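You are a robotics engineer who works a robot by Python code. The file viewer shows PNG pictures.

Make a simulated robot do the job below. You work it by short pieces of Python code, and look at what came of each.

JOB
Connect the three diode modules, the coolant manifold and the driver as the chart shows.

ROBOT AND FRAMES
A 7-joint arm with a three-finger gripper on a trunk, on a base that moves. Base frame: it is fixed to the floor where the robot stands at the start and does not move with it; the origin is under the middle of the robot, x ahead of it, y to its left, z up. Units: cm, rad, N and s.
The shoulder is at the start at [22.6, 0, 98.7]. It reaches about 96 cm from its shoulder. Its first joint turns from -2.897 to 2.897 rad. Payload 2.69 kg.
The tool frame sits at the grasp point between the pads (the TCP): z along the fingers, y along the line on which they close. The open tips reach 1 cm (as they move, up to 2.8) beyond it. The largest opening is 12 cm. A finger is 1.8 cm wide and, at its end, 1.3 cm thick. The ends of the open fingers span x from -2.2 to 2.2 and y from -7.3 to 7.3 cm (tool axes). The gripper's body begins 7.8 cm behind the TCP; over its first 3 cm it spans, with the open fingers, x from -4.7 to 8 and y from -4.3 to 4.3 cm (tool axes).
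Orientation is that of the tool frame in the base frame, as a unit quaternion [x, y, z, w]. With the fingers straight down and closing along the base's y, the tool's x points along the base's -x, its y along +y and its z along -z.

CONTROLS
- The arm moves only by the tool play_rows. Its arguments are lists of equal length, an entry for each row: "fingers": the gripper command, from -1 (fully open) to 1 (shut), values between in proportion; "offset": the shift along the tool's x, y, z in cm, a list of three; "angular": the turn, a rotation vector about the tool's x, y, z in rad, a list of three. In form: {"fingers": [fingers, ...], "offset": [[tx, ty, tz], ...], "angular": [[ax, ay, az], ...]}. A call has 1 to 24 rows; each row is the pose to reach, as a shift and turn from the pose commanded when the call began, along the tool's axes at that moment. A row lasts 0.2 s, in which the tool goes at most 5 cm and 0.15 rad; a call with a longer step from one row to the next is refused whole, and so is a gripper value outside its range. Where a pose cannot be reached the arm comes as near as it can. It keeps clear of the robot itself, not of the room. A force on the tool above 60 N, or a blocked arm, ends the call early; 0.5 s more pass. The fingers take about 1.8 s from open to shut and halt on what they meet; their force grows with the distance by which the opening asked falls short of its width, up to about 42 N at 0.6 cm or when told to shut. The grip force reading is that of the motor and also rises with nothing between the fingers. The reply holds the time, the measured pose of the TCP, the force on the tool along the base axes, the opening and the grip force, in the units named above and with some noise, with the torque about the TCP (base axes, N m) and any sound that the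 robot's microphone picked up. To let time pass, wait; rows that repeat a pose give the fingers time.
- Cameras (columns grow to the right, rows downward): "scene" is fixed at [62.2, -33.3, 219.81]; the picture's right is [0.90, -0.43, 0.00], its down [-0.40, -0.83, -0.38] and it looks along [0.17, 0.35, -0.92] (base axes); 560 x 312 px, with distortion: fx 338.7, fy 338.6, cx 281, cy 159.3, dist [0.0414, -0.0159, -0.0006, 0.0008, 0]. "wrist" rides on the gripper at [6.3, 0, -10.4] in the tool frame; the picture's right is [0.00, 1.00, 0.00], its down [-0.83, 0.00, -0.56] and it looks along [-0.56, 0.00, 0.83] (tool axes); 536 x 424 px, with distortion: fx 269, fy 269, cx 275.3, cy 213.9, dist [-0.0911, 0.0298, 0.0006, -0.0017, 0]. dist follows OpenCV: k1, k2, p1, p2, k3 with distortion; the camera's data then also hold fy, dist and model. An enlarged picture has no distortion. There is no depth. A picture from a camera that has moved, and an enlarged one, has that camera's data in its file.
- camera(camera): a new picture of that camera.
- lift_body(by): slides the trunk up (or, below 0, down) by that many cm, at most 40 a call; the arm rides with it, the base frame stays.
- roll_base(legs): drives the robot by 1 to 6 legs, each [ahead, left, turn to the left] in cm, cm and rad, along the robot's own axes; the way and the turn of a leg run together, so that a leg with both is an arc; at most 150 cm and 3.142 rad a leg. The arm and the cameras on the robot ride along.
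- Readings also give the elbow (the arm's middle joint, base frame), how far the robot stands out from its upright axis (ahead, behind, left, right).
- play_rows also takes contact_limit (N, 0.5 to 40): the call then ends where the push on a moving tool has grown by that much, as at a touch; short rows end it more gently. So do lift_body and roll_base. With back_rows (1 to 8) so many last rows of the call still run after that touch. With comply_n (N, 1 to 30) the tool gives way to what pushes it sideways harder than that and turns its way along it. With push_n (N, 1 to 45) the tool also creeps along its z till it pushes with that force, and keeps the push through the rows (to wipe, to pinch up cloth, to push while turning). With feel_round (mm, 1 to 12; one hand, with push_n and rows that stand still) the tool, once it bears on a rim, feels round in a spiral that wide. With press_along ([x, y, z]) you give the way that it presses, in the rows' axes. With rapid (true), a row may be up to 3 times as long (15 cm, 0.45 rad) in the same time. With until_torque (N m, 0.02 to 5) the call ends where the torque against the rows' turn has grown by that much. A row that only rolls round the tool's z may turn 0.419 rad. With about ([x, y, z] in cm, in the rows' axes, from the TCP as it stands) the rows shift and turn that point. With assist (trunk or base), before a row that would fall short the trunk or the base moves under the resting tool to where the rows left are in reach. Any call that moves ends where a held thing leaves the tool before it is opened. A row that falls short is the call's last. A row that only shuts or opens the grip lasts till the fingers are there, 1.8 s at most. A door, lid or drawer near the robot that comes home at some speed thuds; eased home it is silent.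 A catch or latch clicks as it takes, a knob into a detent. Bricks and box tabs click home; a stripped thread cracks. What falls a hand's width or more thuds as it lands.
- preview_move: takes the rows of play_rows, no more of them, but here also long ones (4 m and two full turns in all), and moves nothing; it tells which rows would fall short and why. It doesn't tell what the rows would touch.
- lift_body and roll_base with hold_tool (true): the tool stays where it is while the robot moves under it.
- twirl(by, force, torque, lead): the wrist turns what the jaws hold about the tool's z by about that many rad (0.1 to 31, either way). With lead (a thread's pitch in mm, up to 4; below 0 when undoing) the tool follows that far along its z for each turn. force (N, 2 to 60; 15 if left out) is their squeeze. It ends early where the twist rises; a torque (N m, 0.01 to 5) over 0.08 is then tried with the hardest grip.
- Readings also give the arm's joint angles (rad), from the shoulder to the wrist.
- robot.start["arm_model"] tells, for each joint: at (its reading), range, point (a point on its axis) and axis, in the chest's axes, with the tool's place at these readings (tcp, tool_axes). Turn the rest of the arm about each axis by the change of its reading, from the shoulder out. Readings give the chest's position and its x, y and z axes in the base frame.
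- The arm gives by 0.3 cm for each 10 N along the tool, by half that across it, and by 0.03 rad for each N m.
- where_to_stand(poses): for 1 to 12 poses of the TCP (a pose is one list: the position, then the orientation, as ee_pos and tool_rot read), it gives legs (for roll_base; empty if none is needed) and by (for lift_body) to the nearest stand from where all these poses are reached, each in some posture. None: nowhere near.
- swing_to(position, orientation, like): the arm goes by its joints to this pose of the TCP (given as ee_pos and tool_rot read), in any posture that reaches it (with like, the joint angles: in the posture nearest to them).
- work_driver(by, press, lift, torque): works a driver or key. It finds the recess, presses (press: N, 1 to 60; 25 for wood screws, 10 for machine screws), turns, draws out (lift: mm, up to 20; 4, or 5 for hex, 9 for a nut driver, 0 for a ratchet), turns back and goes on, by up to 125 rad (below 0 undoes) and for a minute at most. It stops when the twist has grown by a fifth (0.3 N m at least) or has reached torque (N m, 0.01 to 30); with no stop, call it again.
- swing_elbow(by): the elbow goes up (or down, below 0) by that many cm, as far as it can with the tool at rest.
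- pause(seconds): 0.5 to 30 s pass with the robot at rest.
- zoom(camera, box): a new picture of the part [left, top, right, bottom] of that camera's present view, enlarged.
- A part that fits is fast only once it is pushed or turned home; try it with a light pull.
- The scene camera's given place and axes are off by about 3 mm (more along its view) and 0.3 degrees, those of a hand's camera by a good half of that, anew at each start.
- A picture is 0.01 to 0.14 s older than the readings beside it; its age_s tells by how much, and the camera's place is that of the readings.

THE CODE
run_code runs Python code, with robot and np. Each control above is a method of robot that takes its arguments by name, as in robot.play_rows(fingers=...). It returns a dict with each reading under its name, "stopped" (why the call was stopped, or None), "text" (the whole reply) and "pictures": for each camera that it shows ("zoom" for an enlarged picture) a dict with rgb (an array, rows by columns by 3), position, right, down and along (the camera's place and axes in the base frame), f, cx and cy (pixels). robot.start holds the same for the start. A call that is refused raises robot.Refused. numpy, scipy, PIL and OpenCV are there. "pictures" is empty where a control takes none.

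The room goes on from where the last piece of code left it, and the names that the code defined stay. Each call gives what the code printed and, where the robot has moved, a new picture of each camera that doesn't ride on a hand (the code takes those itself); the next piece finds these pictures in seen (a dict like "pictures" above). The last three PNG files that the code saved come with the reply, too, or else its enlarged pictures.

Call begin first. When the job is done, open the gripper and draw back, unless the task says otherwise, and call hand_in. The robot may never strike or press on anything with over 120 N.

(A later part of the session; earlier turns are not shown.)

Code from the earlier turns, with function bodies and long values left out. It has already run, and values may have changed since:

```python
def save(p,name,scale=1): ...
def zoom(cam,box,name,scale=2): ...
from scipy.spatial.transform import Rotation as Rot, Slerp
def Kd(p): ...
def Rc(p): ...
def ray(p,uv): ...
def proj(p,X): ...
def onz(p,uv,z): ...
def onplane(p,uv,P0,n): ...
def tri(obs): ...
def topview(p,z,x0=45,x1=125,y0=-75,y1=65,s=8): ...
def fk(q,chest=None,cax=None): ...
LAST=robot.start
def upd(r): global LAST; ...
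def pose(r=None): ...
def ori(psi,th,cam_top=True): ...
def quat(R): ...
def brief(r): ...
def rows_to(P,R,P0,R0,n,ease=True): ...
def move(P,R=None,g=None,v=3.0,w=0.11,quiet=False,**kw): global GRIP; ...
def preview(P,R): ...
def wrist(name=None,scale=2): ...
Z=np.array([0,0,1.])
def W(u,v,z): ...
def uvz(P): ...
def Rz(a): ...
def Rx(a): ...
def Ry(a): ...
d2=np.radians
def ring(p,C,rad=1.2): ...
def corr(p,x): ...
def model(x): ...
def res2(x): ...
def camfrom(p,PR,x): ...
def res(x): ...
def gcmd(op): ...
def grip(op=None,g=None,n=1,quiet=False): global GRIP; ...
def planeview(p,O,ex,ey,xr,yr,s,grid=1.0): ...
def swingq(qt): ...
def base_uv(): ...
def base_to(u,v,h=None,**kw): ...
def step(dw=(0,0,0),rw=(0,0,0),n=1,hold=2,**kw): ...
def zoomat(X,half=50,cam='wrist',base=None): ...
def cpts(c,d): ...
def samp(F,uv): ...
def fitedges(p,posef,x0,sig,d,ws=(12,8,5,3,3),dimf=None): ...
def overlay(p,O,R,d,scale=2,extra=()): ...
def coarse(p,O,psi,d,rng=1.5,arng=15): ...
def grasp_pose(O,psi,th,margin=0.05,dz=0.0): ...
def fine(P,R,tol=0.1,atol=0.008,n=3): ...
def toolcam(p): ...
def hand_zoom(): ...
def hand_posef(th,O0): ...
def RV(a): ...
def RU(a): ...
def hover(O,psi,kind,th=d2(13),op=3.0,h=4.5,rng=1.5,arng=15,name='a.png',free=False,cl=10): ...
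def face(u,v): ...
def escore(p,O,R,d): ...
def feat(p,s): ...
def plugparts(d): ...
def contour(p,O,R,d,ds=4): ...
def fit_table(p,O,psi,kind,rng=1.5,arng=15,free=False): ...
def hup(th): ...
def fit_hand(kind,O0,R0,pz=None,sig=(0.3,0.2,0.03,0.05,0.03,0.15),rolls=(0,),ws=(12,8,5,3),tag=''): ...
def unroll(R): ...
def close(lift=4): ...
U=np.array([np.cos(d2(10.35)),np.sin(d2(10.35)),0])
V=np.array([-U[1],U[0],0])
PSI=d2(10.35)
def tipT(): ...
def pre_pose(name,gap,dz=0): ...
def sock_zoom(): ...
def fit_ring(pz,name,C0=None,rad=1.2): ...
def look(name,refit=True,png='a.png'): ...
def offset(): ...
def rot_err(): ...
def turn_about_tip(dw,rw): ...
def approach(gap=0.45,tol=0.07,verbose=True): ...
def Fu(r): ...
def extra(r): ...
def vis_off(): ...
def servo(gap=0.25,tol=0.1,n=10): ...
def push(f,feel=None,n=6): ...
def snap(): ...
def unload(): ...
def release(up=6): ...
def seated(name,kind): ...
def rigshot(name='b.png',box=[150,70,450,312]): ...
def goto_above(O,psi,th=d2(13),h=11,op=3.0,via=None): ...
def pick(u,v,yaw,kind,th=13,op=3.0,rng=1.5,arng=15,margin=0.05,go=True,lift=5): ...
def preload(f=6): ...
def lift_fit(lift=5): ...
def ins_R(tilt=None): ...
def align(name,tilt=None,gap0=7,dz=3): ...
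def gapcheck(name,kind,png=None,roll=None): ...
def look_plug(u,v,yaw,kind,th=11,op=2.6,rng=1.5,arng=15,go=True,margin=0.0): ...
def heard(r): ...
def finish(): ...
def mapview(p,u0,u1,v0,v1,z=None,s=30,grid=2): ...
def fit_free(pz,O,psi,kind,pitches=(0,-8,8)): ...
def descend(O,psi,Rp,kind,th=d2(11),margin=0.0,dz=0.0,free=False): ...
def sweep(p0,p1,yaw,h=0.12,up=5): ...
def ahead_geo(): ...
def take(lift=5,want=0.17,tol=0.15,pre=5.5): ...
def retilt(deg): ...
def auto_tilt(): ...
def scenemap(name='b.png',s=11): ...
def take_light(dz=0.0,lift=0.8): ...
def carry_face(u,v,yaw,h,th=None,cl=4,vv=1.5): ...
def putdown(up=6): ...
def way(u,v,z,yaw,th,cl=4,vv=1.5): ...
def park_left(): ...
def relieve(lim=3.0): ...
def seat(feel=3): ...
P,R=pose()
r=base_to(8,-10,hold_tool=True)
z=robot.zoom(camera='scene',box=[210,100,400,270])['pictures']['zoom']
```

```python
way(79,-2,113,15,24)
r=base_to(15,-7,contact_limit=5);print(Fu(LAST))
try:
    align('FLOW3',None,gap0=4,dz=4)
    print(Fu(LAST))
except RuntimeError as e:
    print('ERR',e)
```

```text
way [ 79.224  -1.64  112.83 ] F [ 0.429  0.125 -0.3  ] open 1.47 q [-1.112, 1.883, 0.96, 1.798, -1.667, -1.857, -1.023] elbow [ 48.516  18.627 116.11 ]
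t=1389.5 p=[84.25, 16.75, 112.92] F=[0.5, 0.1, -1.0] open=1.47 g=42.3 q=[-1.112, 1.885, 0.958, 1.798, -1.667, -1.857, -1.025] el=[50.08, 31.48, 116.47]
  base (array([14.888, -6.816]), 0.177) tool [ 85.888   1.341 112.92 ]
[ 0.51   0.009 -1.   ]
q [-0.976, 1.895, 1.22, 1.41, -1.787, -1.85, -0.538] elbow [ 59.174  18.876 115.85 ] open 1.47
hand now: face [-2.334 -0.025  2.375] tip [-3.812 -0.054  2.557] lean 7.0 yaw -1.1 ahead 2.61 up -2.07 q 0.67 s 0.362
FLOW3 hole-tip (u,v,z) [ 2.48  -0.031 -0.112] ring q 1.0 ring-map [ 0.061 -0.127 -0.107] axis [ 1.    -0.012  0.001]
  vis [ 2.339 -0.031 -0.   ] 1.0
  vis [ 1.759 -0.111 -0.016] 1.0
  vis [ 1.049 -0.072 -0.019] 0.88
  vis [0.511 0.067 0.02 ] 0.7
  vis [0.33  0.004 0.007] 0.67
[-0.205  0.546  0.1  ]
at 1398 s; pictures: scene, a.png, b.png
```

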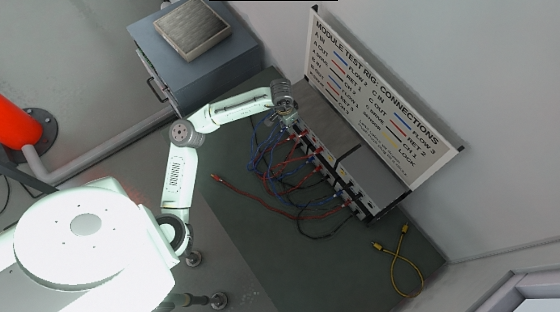

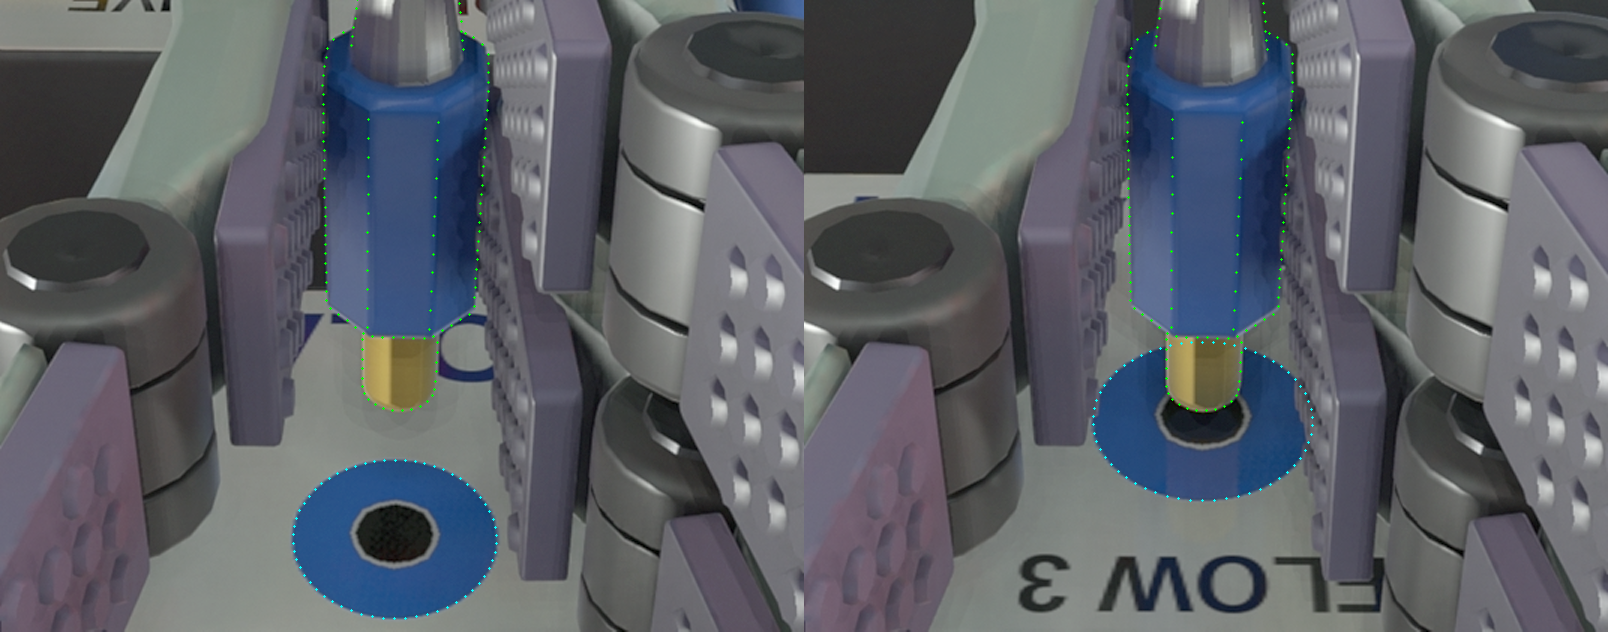

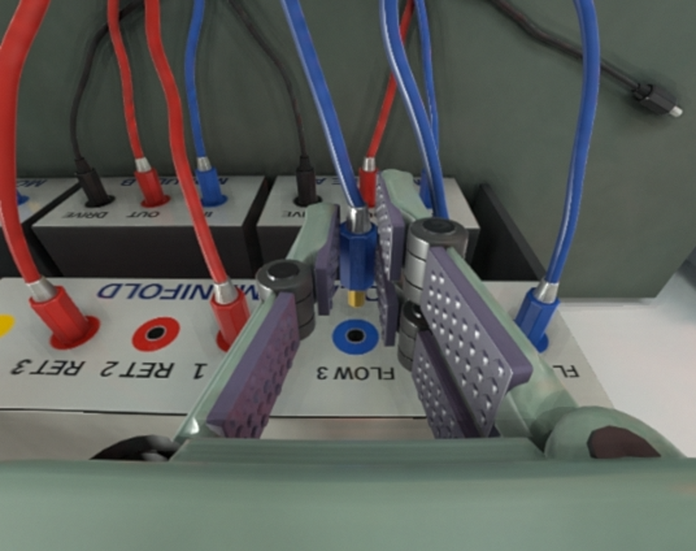

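```python
ok=finish();print(ok)
if ok:
    r=move(W(84,4,117),ori(PSI,d2(20),False),contact_limit=6,quiet=True)
    base_to(2,-2)
    print(LAST['joint angles'])
    z=robot.zoom(camera='scene',box=[190,100,380,270])['pictures']['zoom'];save(z,'b.png',1.6)
```

```text
push 11 [-0.992  0.006 -0.228] [-4.429 -0.096  0.92 ] open 1.47 stopped in row 6: it sank and bears again, or is held from two sides; the commanded pose is now the measured one the tool went since the first touch: [0.57, 0.1, 0.11] | stopped in row 6: it sank and bears again, or is held from two sides; the commanded pose is now the measured one
push 16 [-1.039 -0.062 -0.059] [-12.262  -0.404   0.84 ] open 1.47 None 
push 20 [-1.042 -0.098 -0.195] [-17.73   -0.177  -0.47 ] open 1.47 None 
push 23 [-1.423 -0.008 -0.115] [-17.67   -0.961  -0.56 ] open 1.47 None heard: snap
SNAP torque [-0.052  0.437 -0.03 ]
unloaded [-3.931  0.627  0.39 ]
open 2.76 

FLOW3 gap 0.04 ring q 0.76 plug q 0.62
True
t=1421.0 p=[68.2, 21.68, 116.95] F=[0.1, -0.7, -0.6] open=2.76 g=0.1 q=[-1.199, 1.955, 0.922, 1.662, -1.848, -1.854, -0.649] el=[33.57, 33.69, 118.7]
  base (array([ 1.819, -2.009]), 0.174) tool [ 70.985   9.074 116.95 ]
[-1.199, 1.955, 0.922, 1.662, -1.848, -1.854, -0.649]
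at 1421 s; pictures: scene, c.png, a.png, b.png
```

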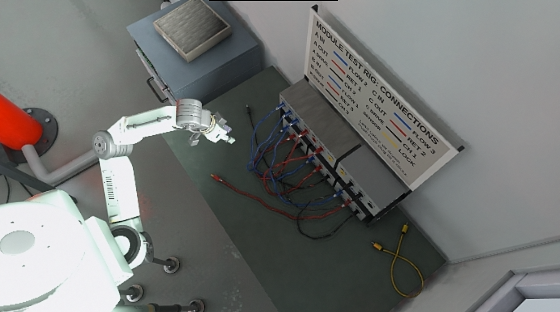

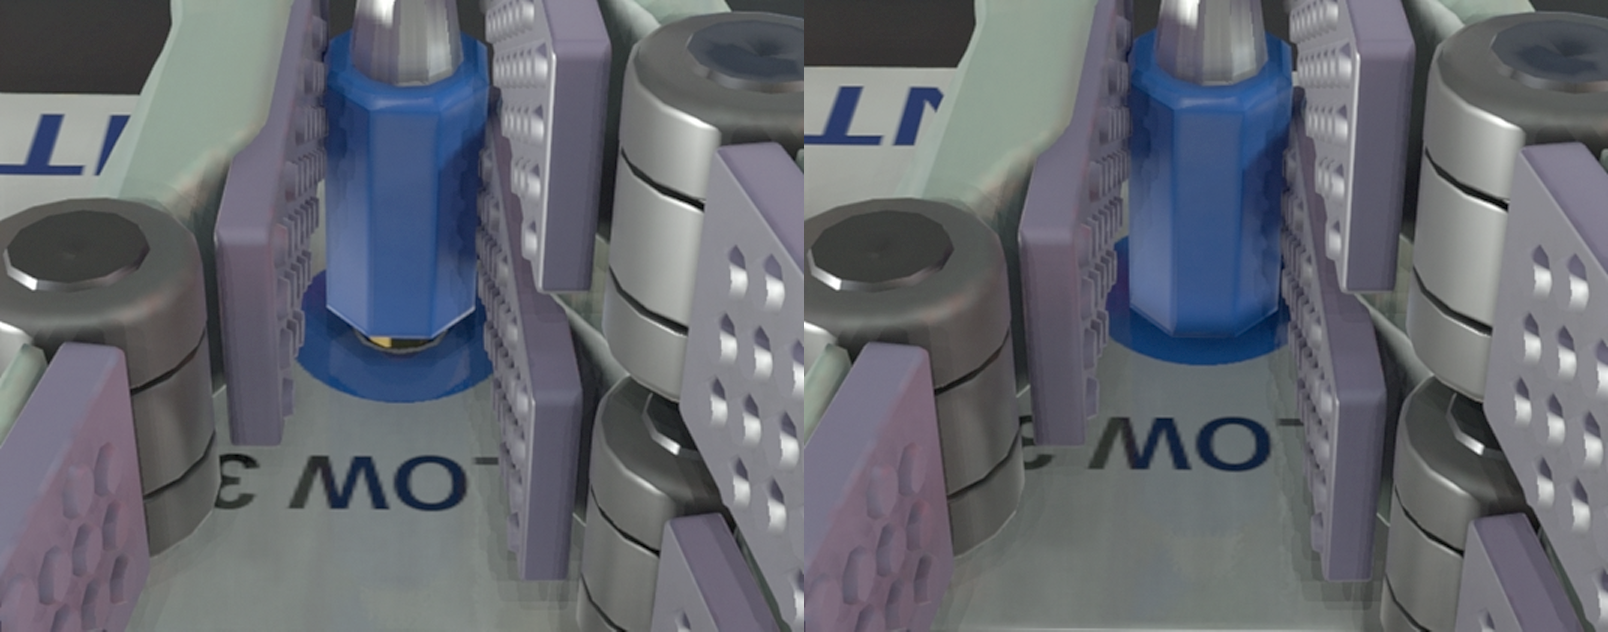

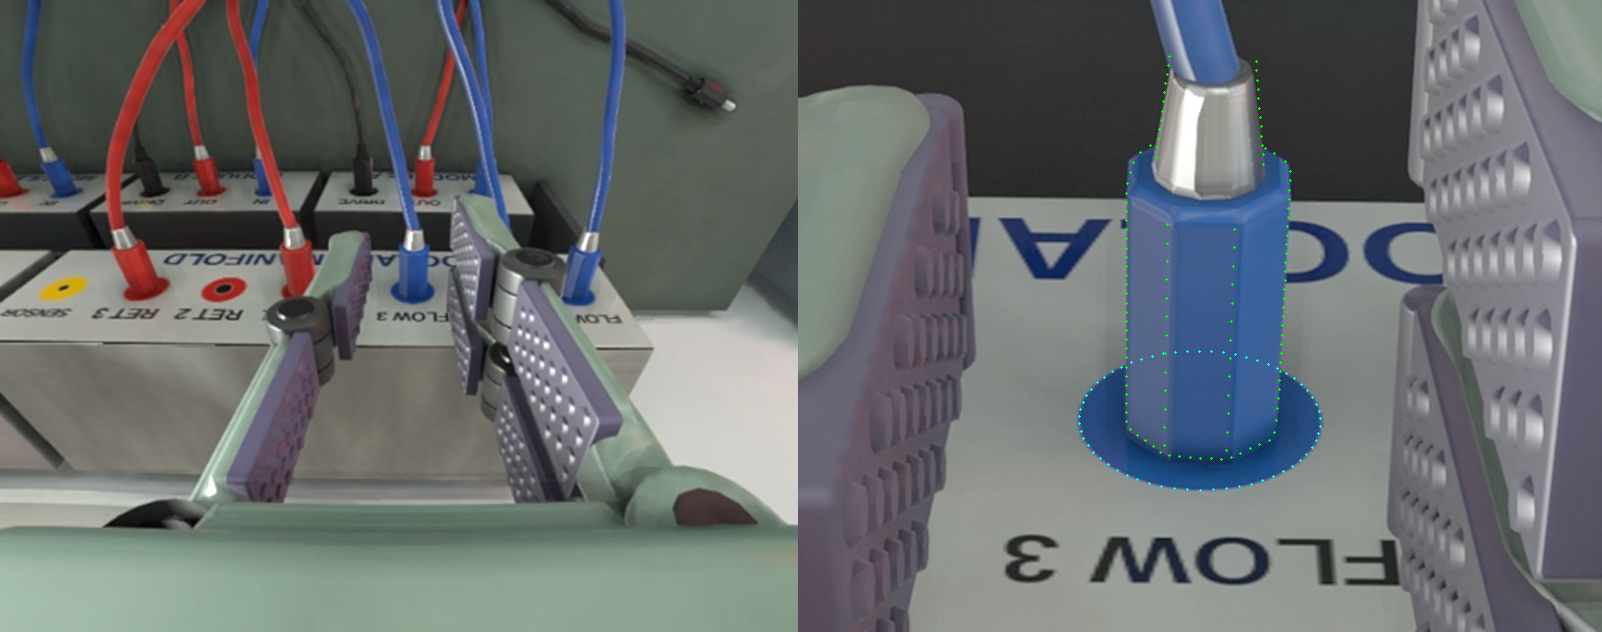

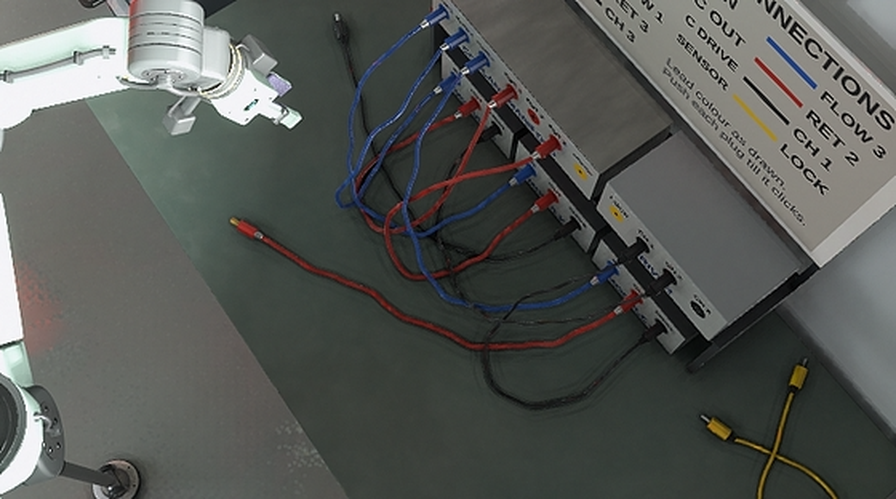

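```python
scenemap()
```

```text
at 1421 s; pictures: b.png
```

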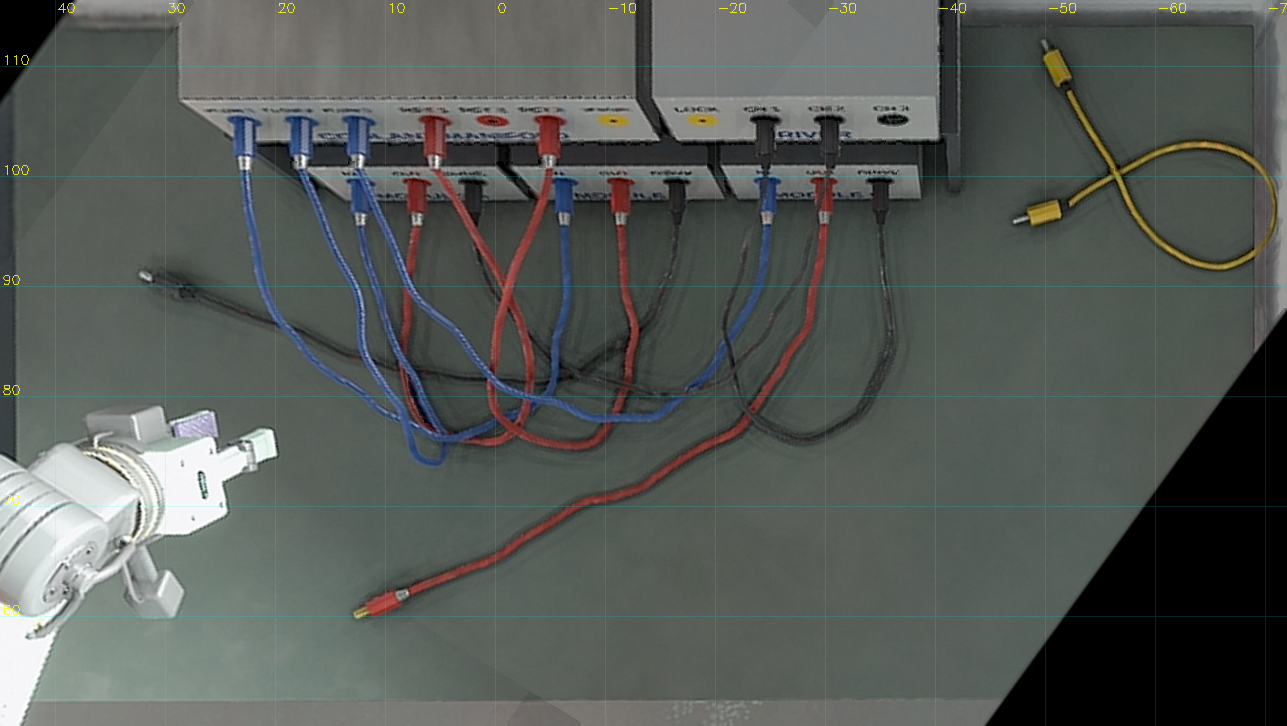

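```python
r=move(W(68,10,106),ori(PSI+d2(60),d2(8),False),quiet=True)
print(r['joint angles'],uvz(r['elbow']))
look_plug(61.4,11.1,113,'red',th=8,margin=0.1)
print(LAST['joint angles'])
```

```text
[-1.244, 1.997, 1.196, 1.799, -1.939, -1.826, -1.716] [ 37.711  27.258 119.46 ]
above: q [-1.332, 2.016, 1.297, 2.028, -2.032, -1.726, -2.735] elbow [ 35.544  28.254 119.7  ]
red face [61.339 11.18  86.21 ] yaw(rel) 113.4 pitch -0.2 roll 19.9 q 0.64 s 0.391
[-1.328, 1.943, 1.419, 2.108, -1.915, -1.635, -2.777]
at 1430 s; pictures: scene, b.png
```

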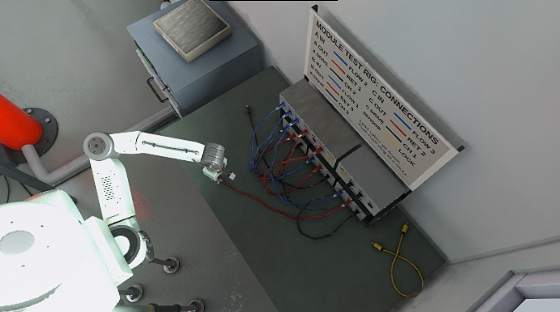

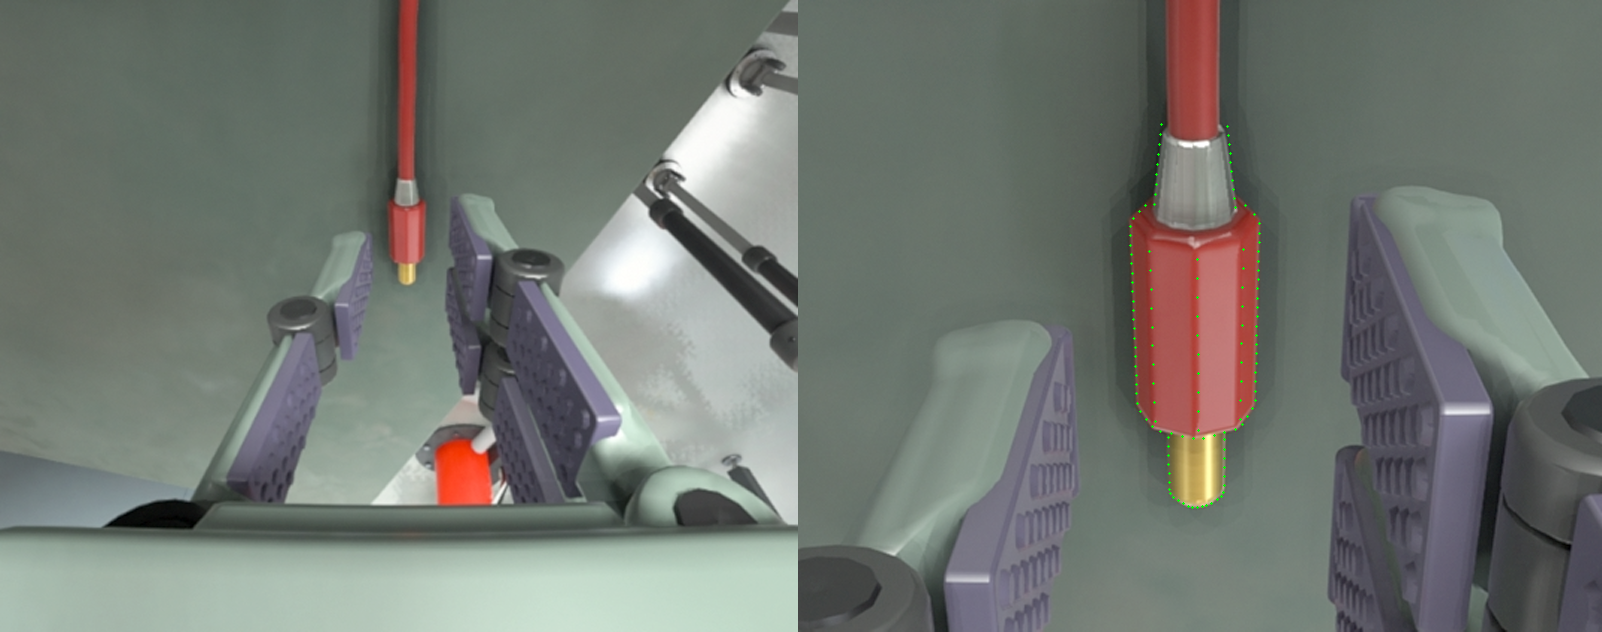

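```python
take(2.5,want=0.2,tol=0.16)
print(LAST['joint angles'],uvz(LAST['elbow']))
```

```text
touch True [ 0.096  0.038 -0.023]
hand open: face [-2.271  0.012  2.247] tip [-3.746  0.016  2.455] lean 8.0 yaw 0.1 ahead 2.56 up -1.91 q 0.78 s 0.4
preload [-2.44, 0.83, 8.39] 4 z 88.09
hand pre: face [-2.256  0.068  2.228] tip [-3.731  0.075  2.438] lean 8.1 yaw 0.3 ahead 2.55 up -1.89 q 0.76 s 0.397
lead over fingers 0.16
grip 1.58 42.0 [-1.31, -1.3, 4.99]
lifted: opening 1.58 41.7 [0.3, 0.06, 0.42] None
hand shut: face [-2.411 -0.042  2.276] tip [-3.889 -0.08   2.463] lean 7.2 yaw -1.4 ahead 2.68 up -1.96 q 0.67 s 0.357
[-1.314, 1.916, 1.468, 2.115, -1.874, -1.607, -2.784] [ 36.513  29.663 116.03 ]
at 1443 s; pictures: scene, a.png, c.png
```

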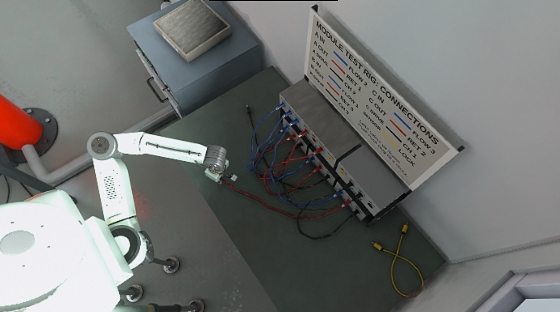

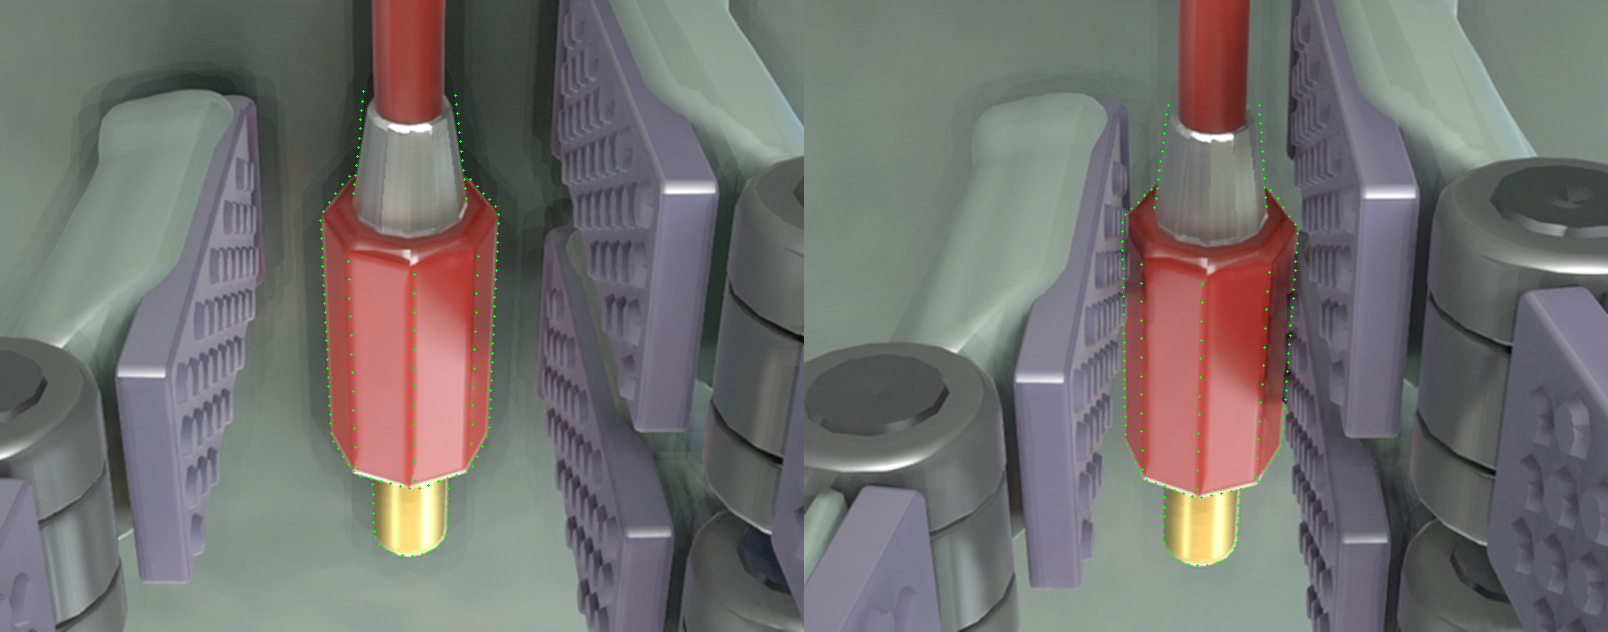

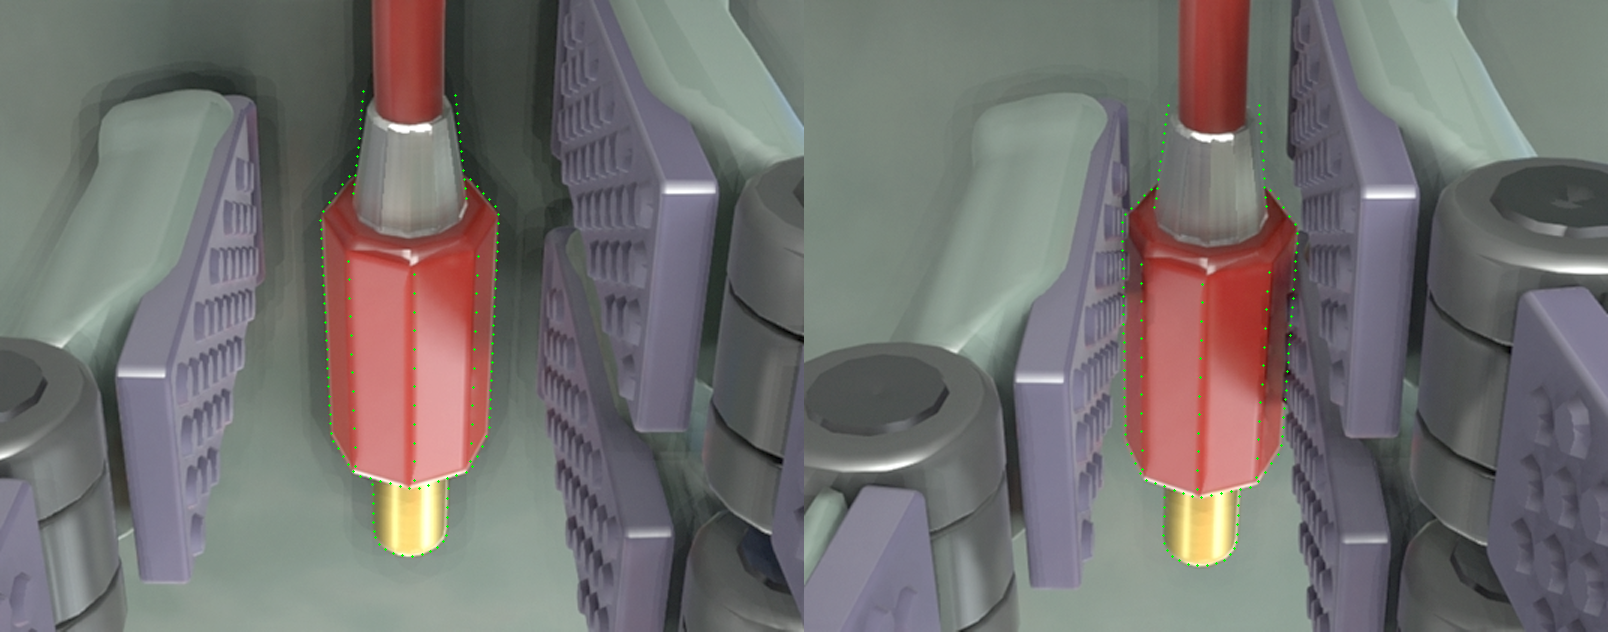

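```python
def wayp(u,v,z,yaw,th,cl=4):
    t=preview(W(u,v,z),ori(PSI+d2(yaw),d2(th),False))
    if 'every row' not in t: print((u,v,z,yaw,th),t[:300]);raise RuntimeError('reach')
    way(u,v,z,yaw,th,cl=cl)
try:
    wayp(63,0,96,105,9)
    r=base_to(1,-10,contact_limit=5)
    wayp(64,-13,104,95,12)
    wayp(71,-13,113,65,15)
    wayp(77,-9,115,35,20)
except RuntimeError as e: print('ERR',e)
z=robot.zoom(camera='scene',box=[210,100,400,270])['pictures']['zoom'];save(z,'b.png',1.6)
w=wrist('a.png')
```

```text
way [63.167  0.052 95.92 ] F [ 0.483  0.42  -0.6  ] open 1.58 q [-1.107, 2.011, 1.368, 2.073, -2.005, -1.677, -2.838] elbow [ 42.087  25.117 119.14 ]
t=1450.5 p=[62.81, 3.37, 96.02] F=[0.1, 0.8, -0.4] open=1.58 g=42.0 q=[-1.107, 2.011, 1.368, 2.073, -2.005, -1.677, -2.836] el=[37.69, 24.31, 119.23]
  base (array([  1.59 , -10.049]), 0.177) tool [62.393 -7.969 96.02 ]
  way [ 64.121 -12.981 103.89 ] F [ 0.564  0.304 -0.5  ] open 1.58 q [-0.929, 2.108, 1.283, 1.892, -2.089, -1.831, -2.716] elbow [ 44.758  12.187 122.45 ]
  way [ 70.966 -13.184 113.15 ] F [-0.107  0.528  0.3  ] open 1.58 q [-0.78, 2.152, 1.232, 1.58, -1.934, -1.974, -2.037] elbow [ 46.806   8.204 123.7  ]
  way [ 76.716  -8.918 114.83 ] F [-0.313 -0.044  0.8  ] open 1.58 q [-0.82, 2.091, 1.183, 1.499, -1.733, -1.897, -1.367] elbow [ 47.321  10.194 122.09 ]
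at 1464 s; pictures: scene, b.png, a.png
```

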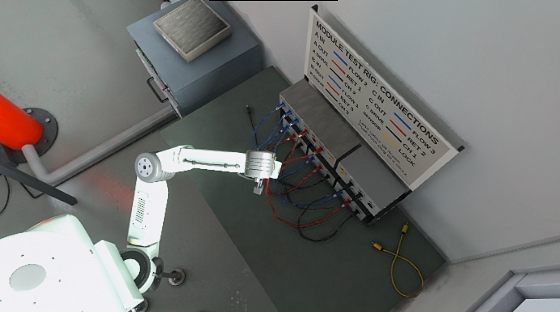

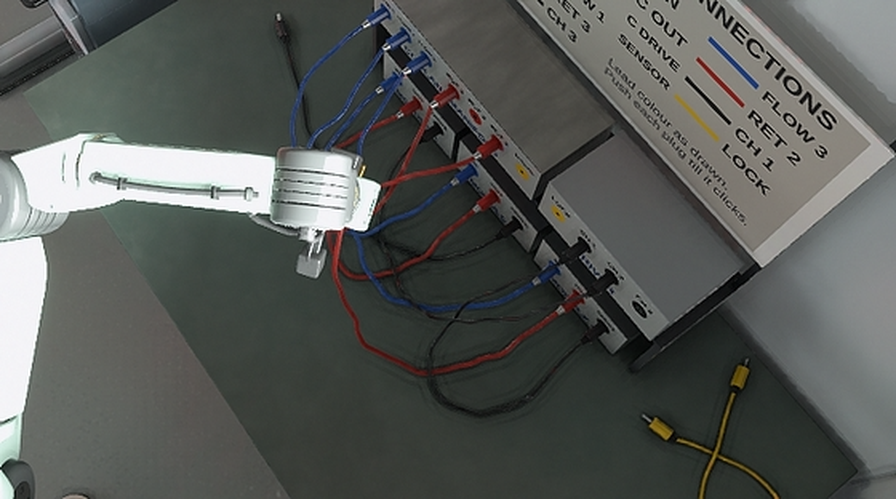

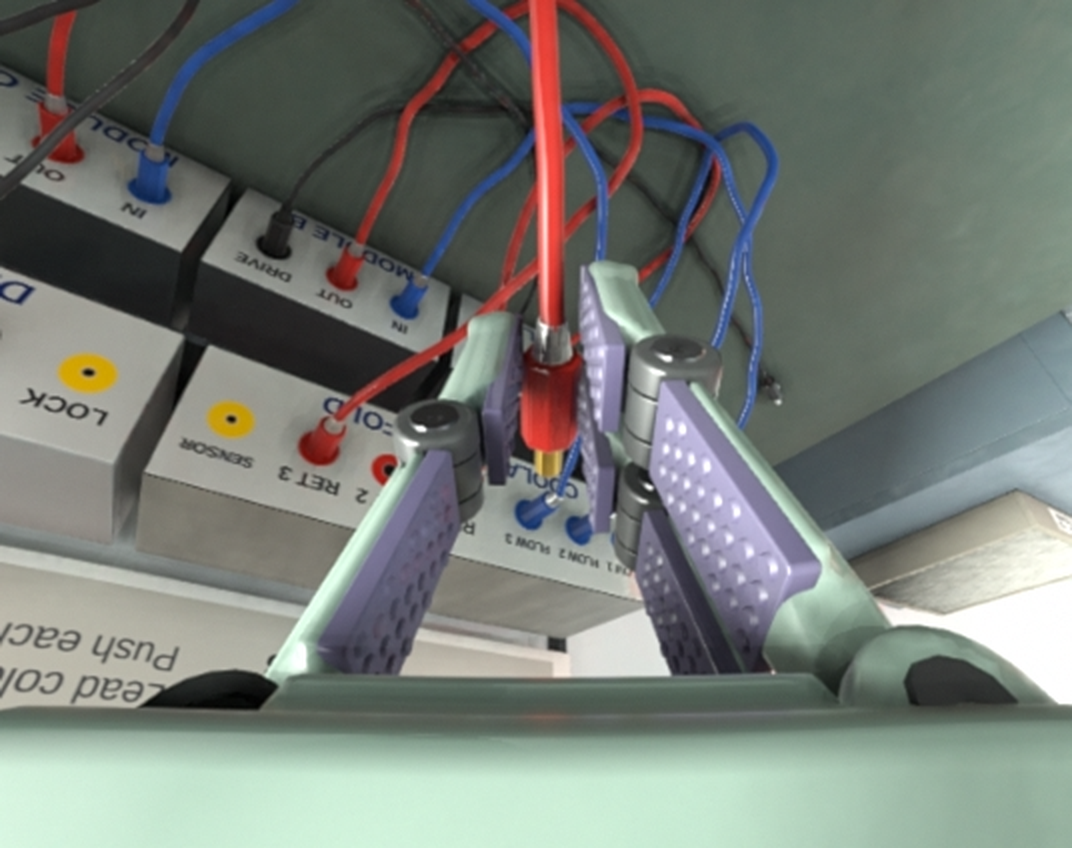

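```python
try:
    wayp(76,-7,114,12,24)
    r=base_to(10,-10,contact_limit=5);print(Fu(LAST))
    r=base_to(15,-14,hold_tool=True)
    align('RET2',None,gap0=3,dz=4)
    print(Fu(LAST))
except RuntimeError as e:
    print('ERR',e)
```

```text
way [ 76.08   -6.891 114.04 ] F [-0.438  0.385 -1.3  ] open 1.58 q [-0.967, 1.981, 1.061, 1.663, -1.686, -1.787, -1.012] elbow [ 44.96  14.63 119.33]
t=1467.6 p=[84.45, 8.3, 114.01] F=[-0.9, -0.8, -0.8] open=1.58 g=42.1 q=[-0.967, 1.979, 1.058, 1.665, -1.686, -1.787, -1.004] el=[49.83, 23.89, 119.33]
  base (array([  9.174, -10.214]), 0.175) tool [ 84.567  -7.007 114.01 ]
[-1.029 -0.625 -0.8  ]
t=1469.6 p=[84.42, 8.31, 113.99] F=[0.5, -0.6, -1.2] open=1.58 g=41.8 q=[-1.145, 1.929, 0.941, 1.838, -1.745, -1.827, -1.018] el=[50.44, 24.55, 117.91]
  base (array([ 15.332, -13.565]), 0.178) tool [ 84.539  -6.992 113.99 ]
q [-0.949, 1.895, 1.215, 1.485, -1.803, -1.836, -0.654] elbow [ 60.302  11.635 115.99 ] open 1.58
hand now: face [-2.414 -0.051  2.278] tip [-3.892 -0.091  2.466] lean 7.3 yaw -1.5 ahead 2.68 up -1.95 q 0.64 s 0.353
RET2 hole-tip (u,v,z) [ 2.623 -0.017 -0.049] ring q 0.83 ring-map [ 0.049 -0.072 -0.168] axis [ 1.    -0.004  0.   ]
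  vis [ 2.483 -0.017  0.061] 0.83
  vis [1.953 0.026 0.049] 1.0
  vis [ 1.277  0.048 -0.025] 0.9
  vis [ 0.74   0.001 -0.032] 0.88
  vis [ 0.391 -0.095 -0.061] 0.8
  vis [ 0.274 -0.028  0.092] 0.84
[-0.242 -0.769  0.7  ]
at 1480 s; pictures: scene, a.png, b.png
```

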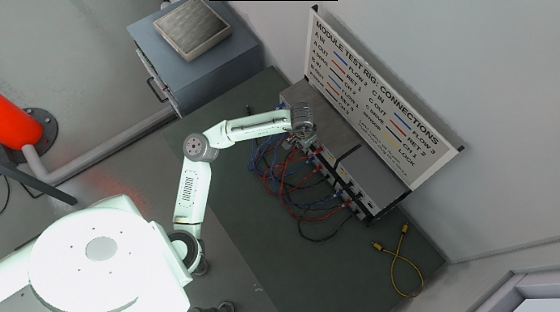

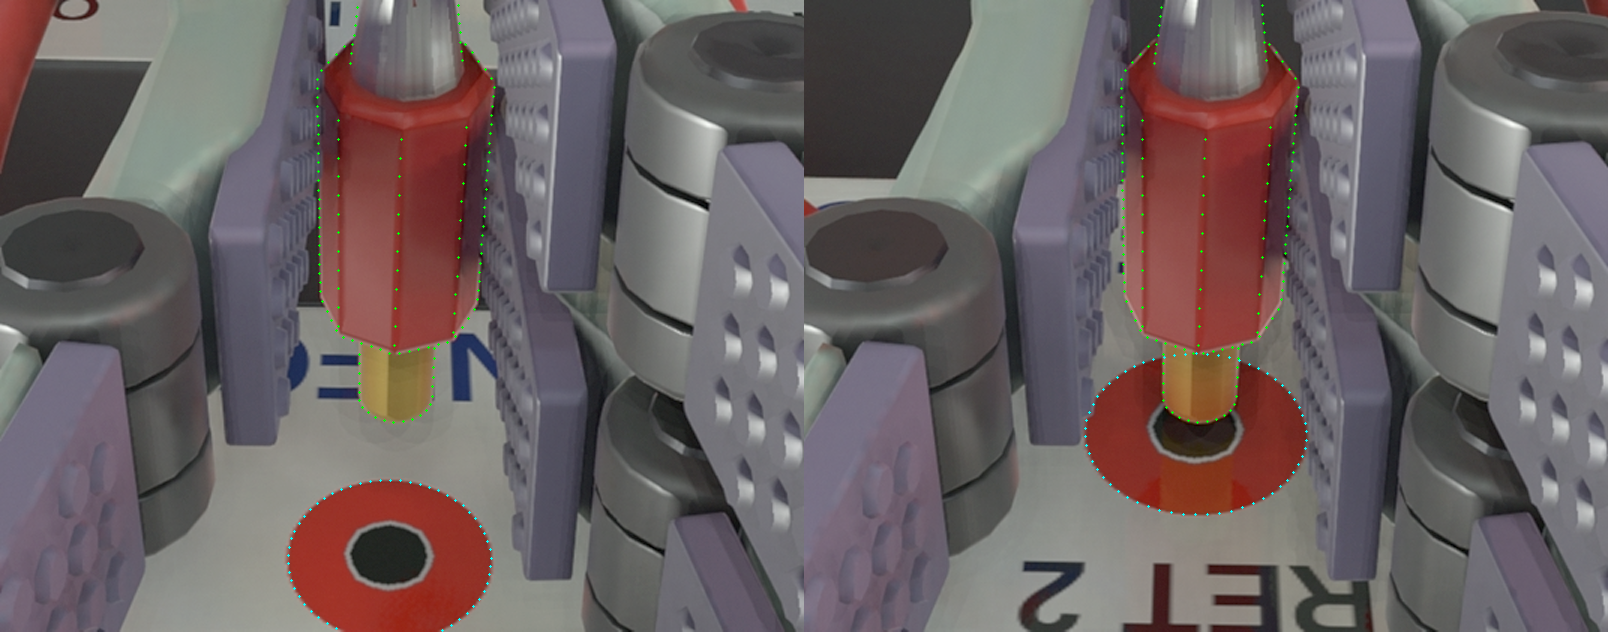

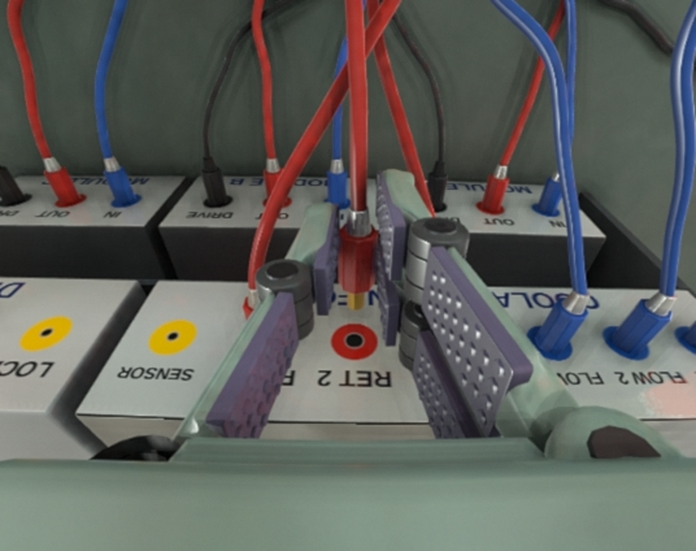

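```python
ok=finish();print(ok)
if ok:
    r=move(W(84,-5,118),ori(PSI,d2(20),False),contact_limit=6,quiet=True)
    base_to(10,-2)
    print(LAST['joint angles'])
    z=robot.zoom(camera='scene',box=[200,90,390,260])['pictures']['zoom'];save(z,'b.png',1.6)
```

```text
push 11 [-0.956 -0.063 -0.153] [-5.193 -0.048  0.81 ] open 1.58 stopped in row 6: it sank and bears again, or is held from two sides; the commanded pose is now the measured one the tool went since the first touch: [1.03, 0.22, 0.25] | stopped in row 6: it sank and bears again, or is held from two sides; the commanded pose is now the measured one
push 16 [-1.058 -0.029 -0.053] [-12.033   0.185   1.4  ] open 1.58 None 
push 20 [-1.545 -0.165 -0.142] [-14.47    0.142   0.58 ] open 1.58 None heard: snap
SNAP torque [0.012 0.232 0.06 ]
unloaded [-1.384  0.212 -0.12 ]
open 2.85 

RET2 gap 0.05 ring q 0.74 plug q 0.54
True
t=1502.2 p=[76.54, 19.98, 117.98] F=[0.5, 0.3, -0.2] open=2.85 g=0.1 q=[-1.154, 1.979, 0.911, 1.663, -1.864, -1.871, -0.707] el=[43.05, 33.69, 119.66]
  base (array([10.208, -2.495]), 0.175) tool [ 78.884   5.904 117.98 ]
[-1.154, 1.979, 0.911, 1.663, -1.864, -1.871, -0.707]
at 1502 s; pictures: scene, c.png, a.png, b.png
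```

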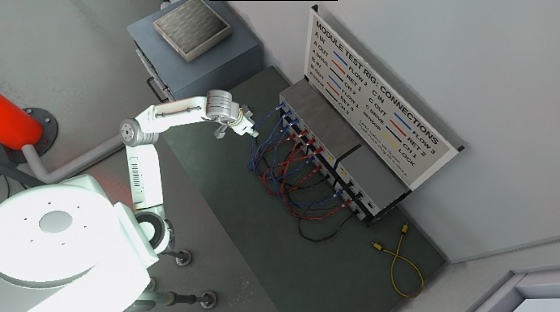

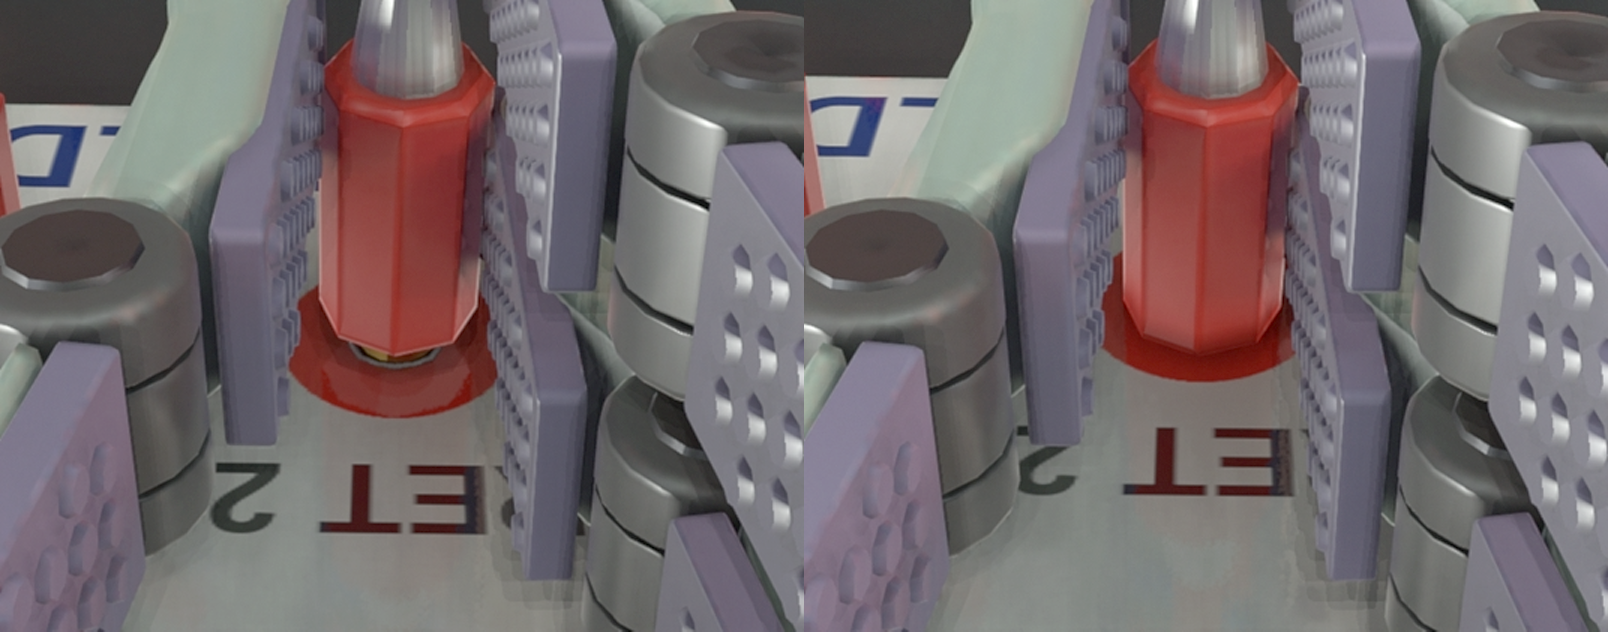

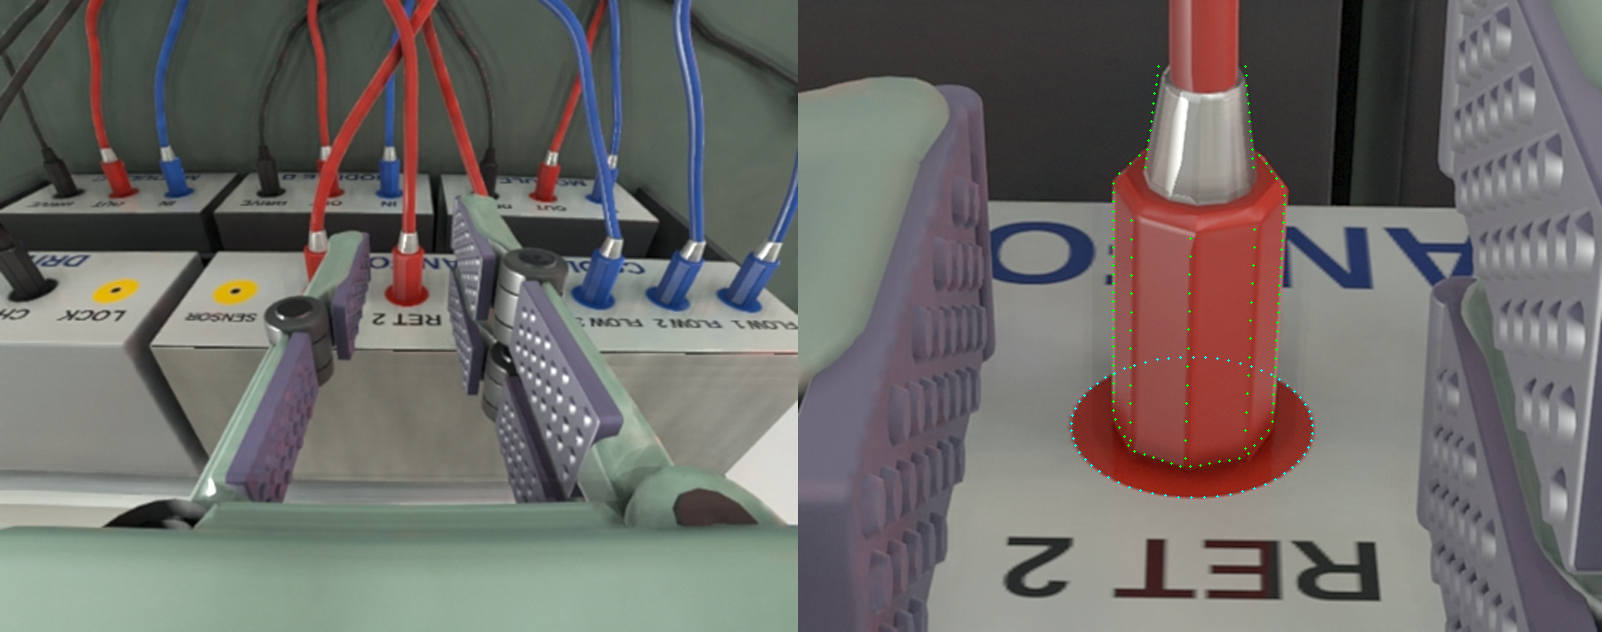

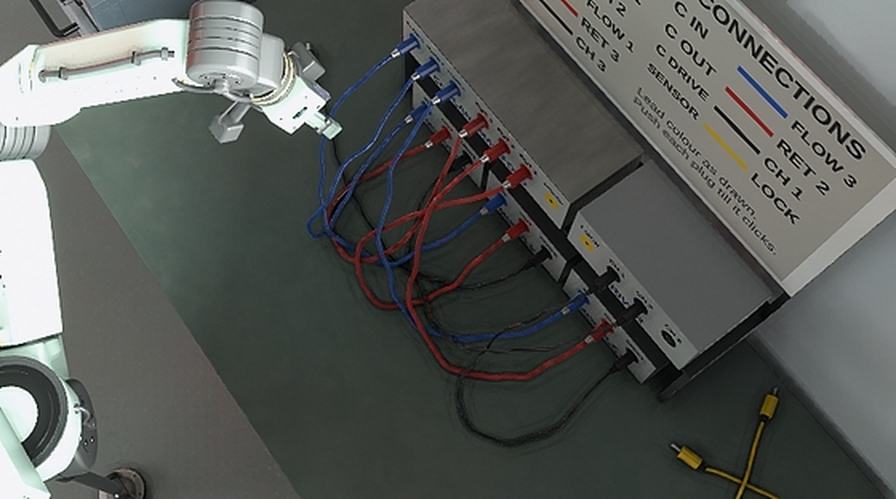

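```python
r=move(W(84,28,116),ori(PSI+d2(45),d2(10),False),quiet=True)
r=move(W(90,30,106),ori(PSI+d2(72),d2(8),False),quiet=True,contact_limit=5)
print(r['joint angles'],uvz(r['elbow']))
look_plug(91.2,30.7,73,'black',th=8,margin=0.1)
print(LAST['joint angles'])
```

```text
[-0.927, 1.906, 1.365, 0.833, -1.546, -1.892, -1.173] [ 55.67   21.955 115.75 ]
above: q [-0.986, 1.806, 1.384, 1.021, -1.543, -1.808, -1.312] elbow [ 54.669  24.263 112.33 ]
black face [91.216 30.553 86.192] yaw(rel) 69.4 pitch 0.1 roll 44.4 q 0.83 s 0.335
[-1.033, 1.719, 1.433, 1.136, -1.508, -1.731, -1.372]
at 1514 s; pictures: scene, b.png
```

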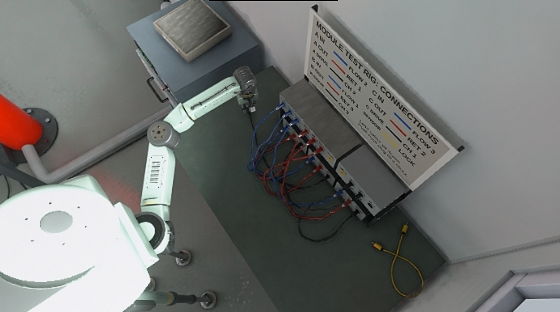

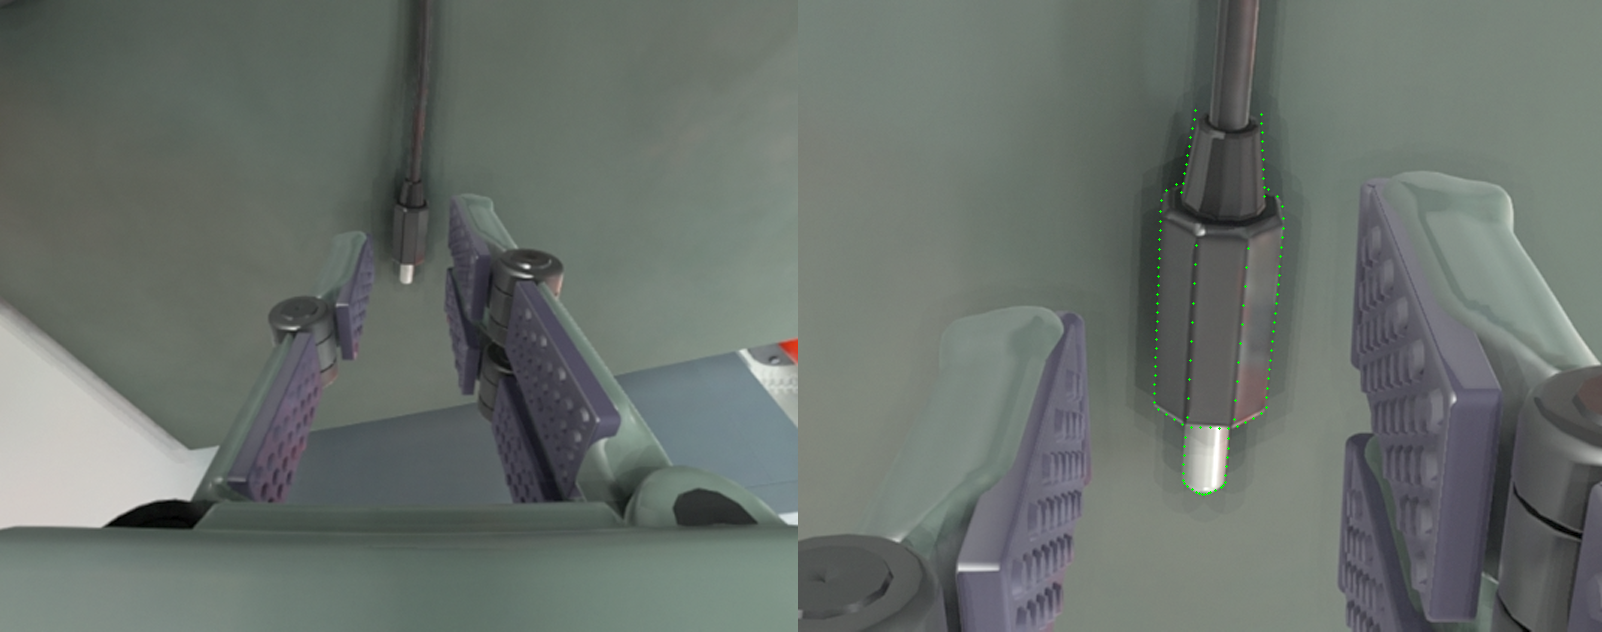

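```python
take(2.0,want=0.2,tol=0.16)
print(LAST['joint angles'],uvz(LAST['elbow']))
```

```text
touch True [-0.08  -0.12  -0.003]
hand open: face [-2.544  0.037  2.457] tip [-4.019  0.04   2.662] lean 7.9 yaw 0.1 ahead 2.86 up -2.08 q 0.75 s 0.295
preload [-1.32, 2.62, 6.58] 4 z 88.05
hand pre: face [-2.618  0.081  2.468] tip [-4.094  0.081  2.671] lean 7.8 yaw -0.0 ahead 2.93 up -2.09 q 0.76 s 0.286
lead over fingers 0.36
grip 1.49 42.1 [-2.98, 0.66, 6.42]
lifted: opening 1.49 41.9 [-0.1, 0.01, -0.37] None
hand shut: face [-2.827 -0.028  2.529] tip [-4.307 -0.044  2.695] lean 6.4 yaw -0.6 ahead 3.09 up -2.2 q 0.72 s 0.282
[-1.054, 1.679, 1.445, 1.189, -1.489, -1.695, -1.335] [ 53.501  26.611 107.31 ]
at 1528 s; pictures: scene, a.png, c.png
```

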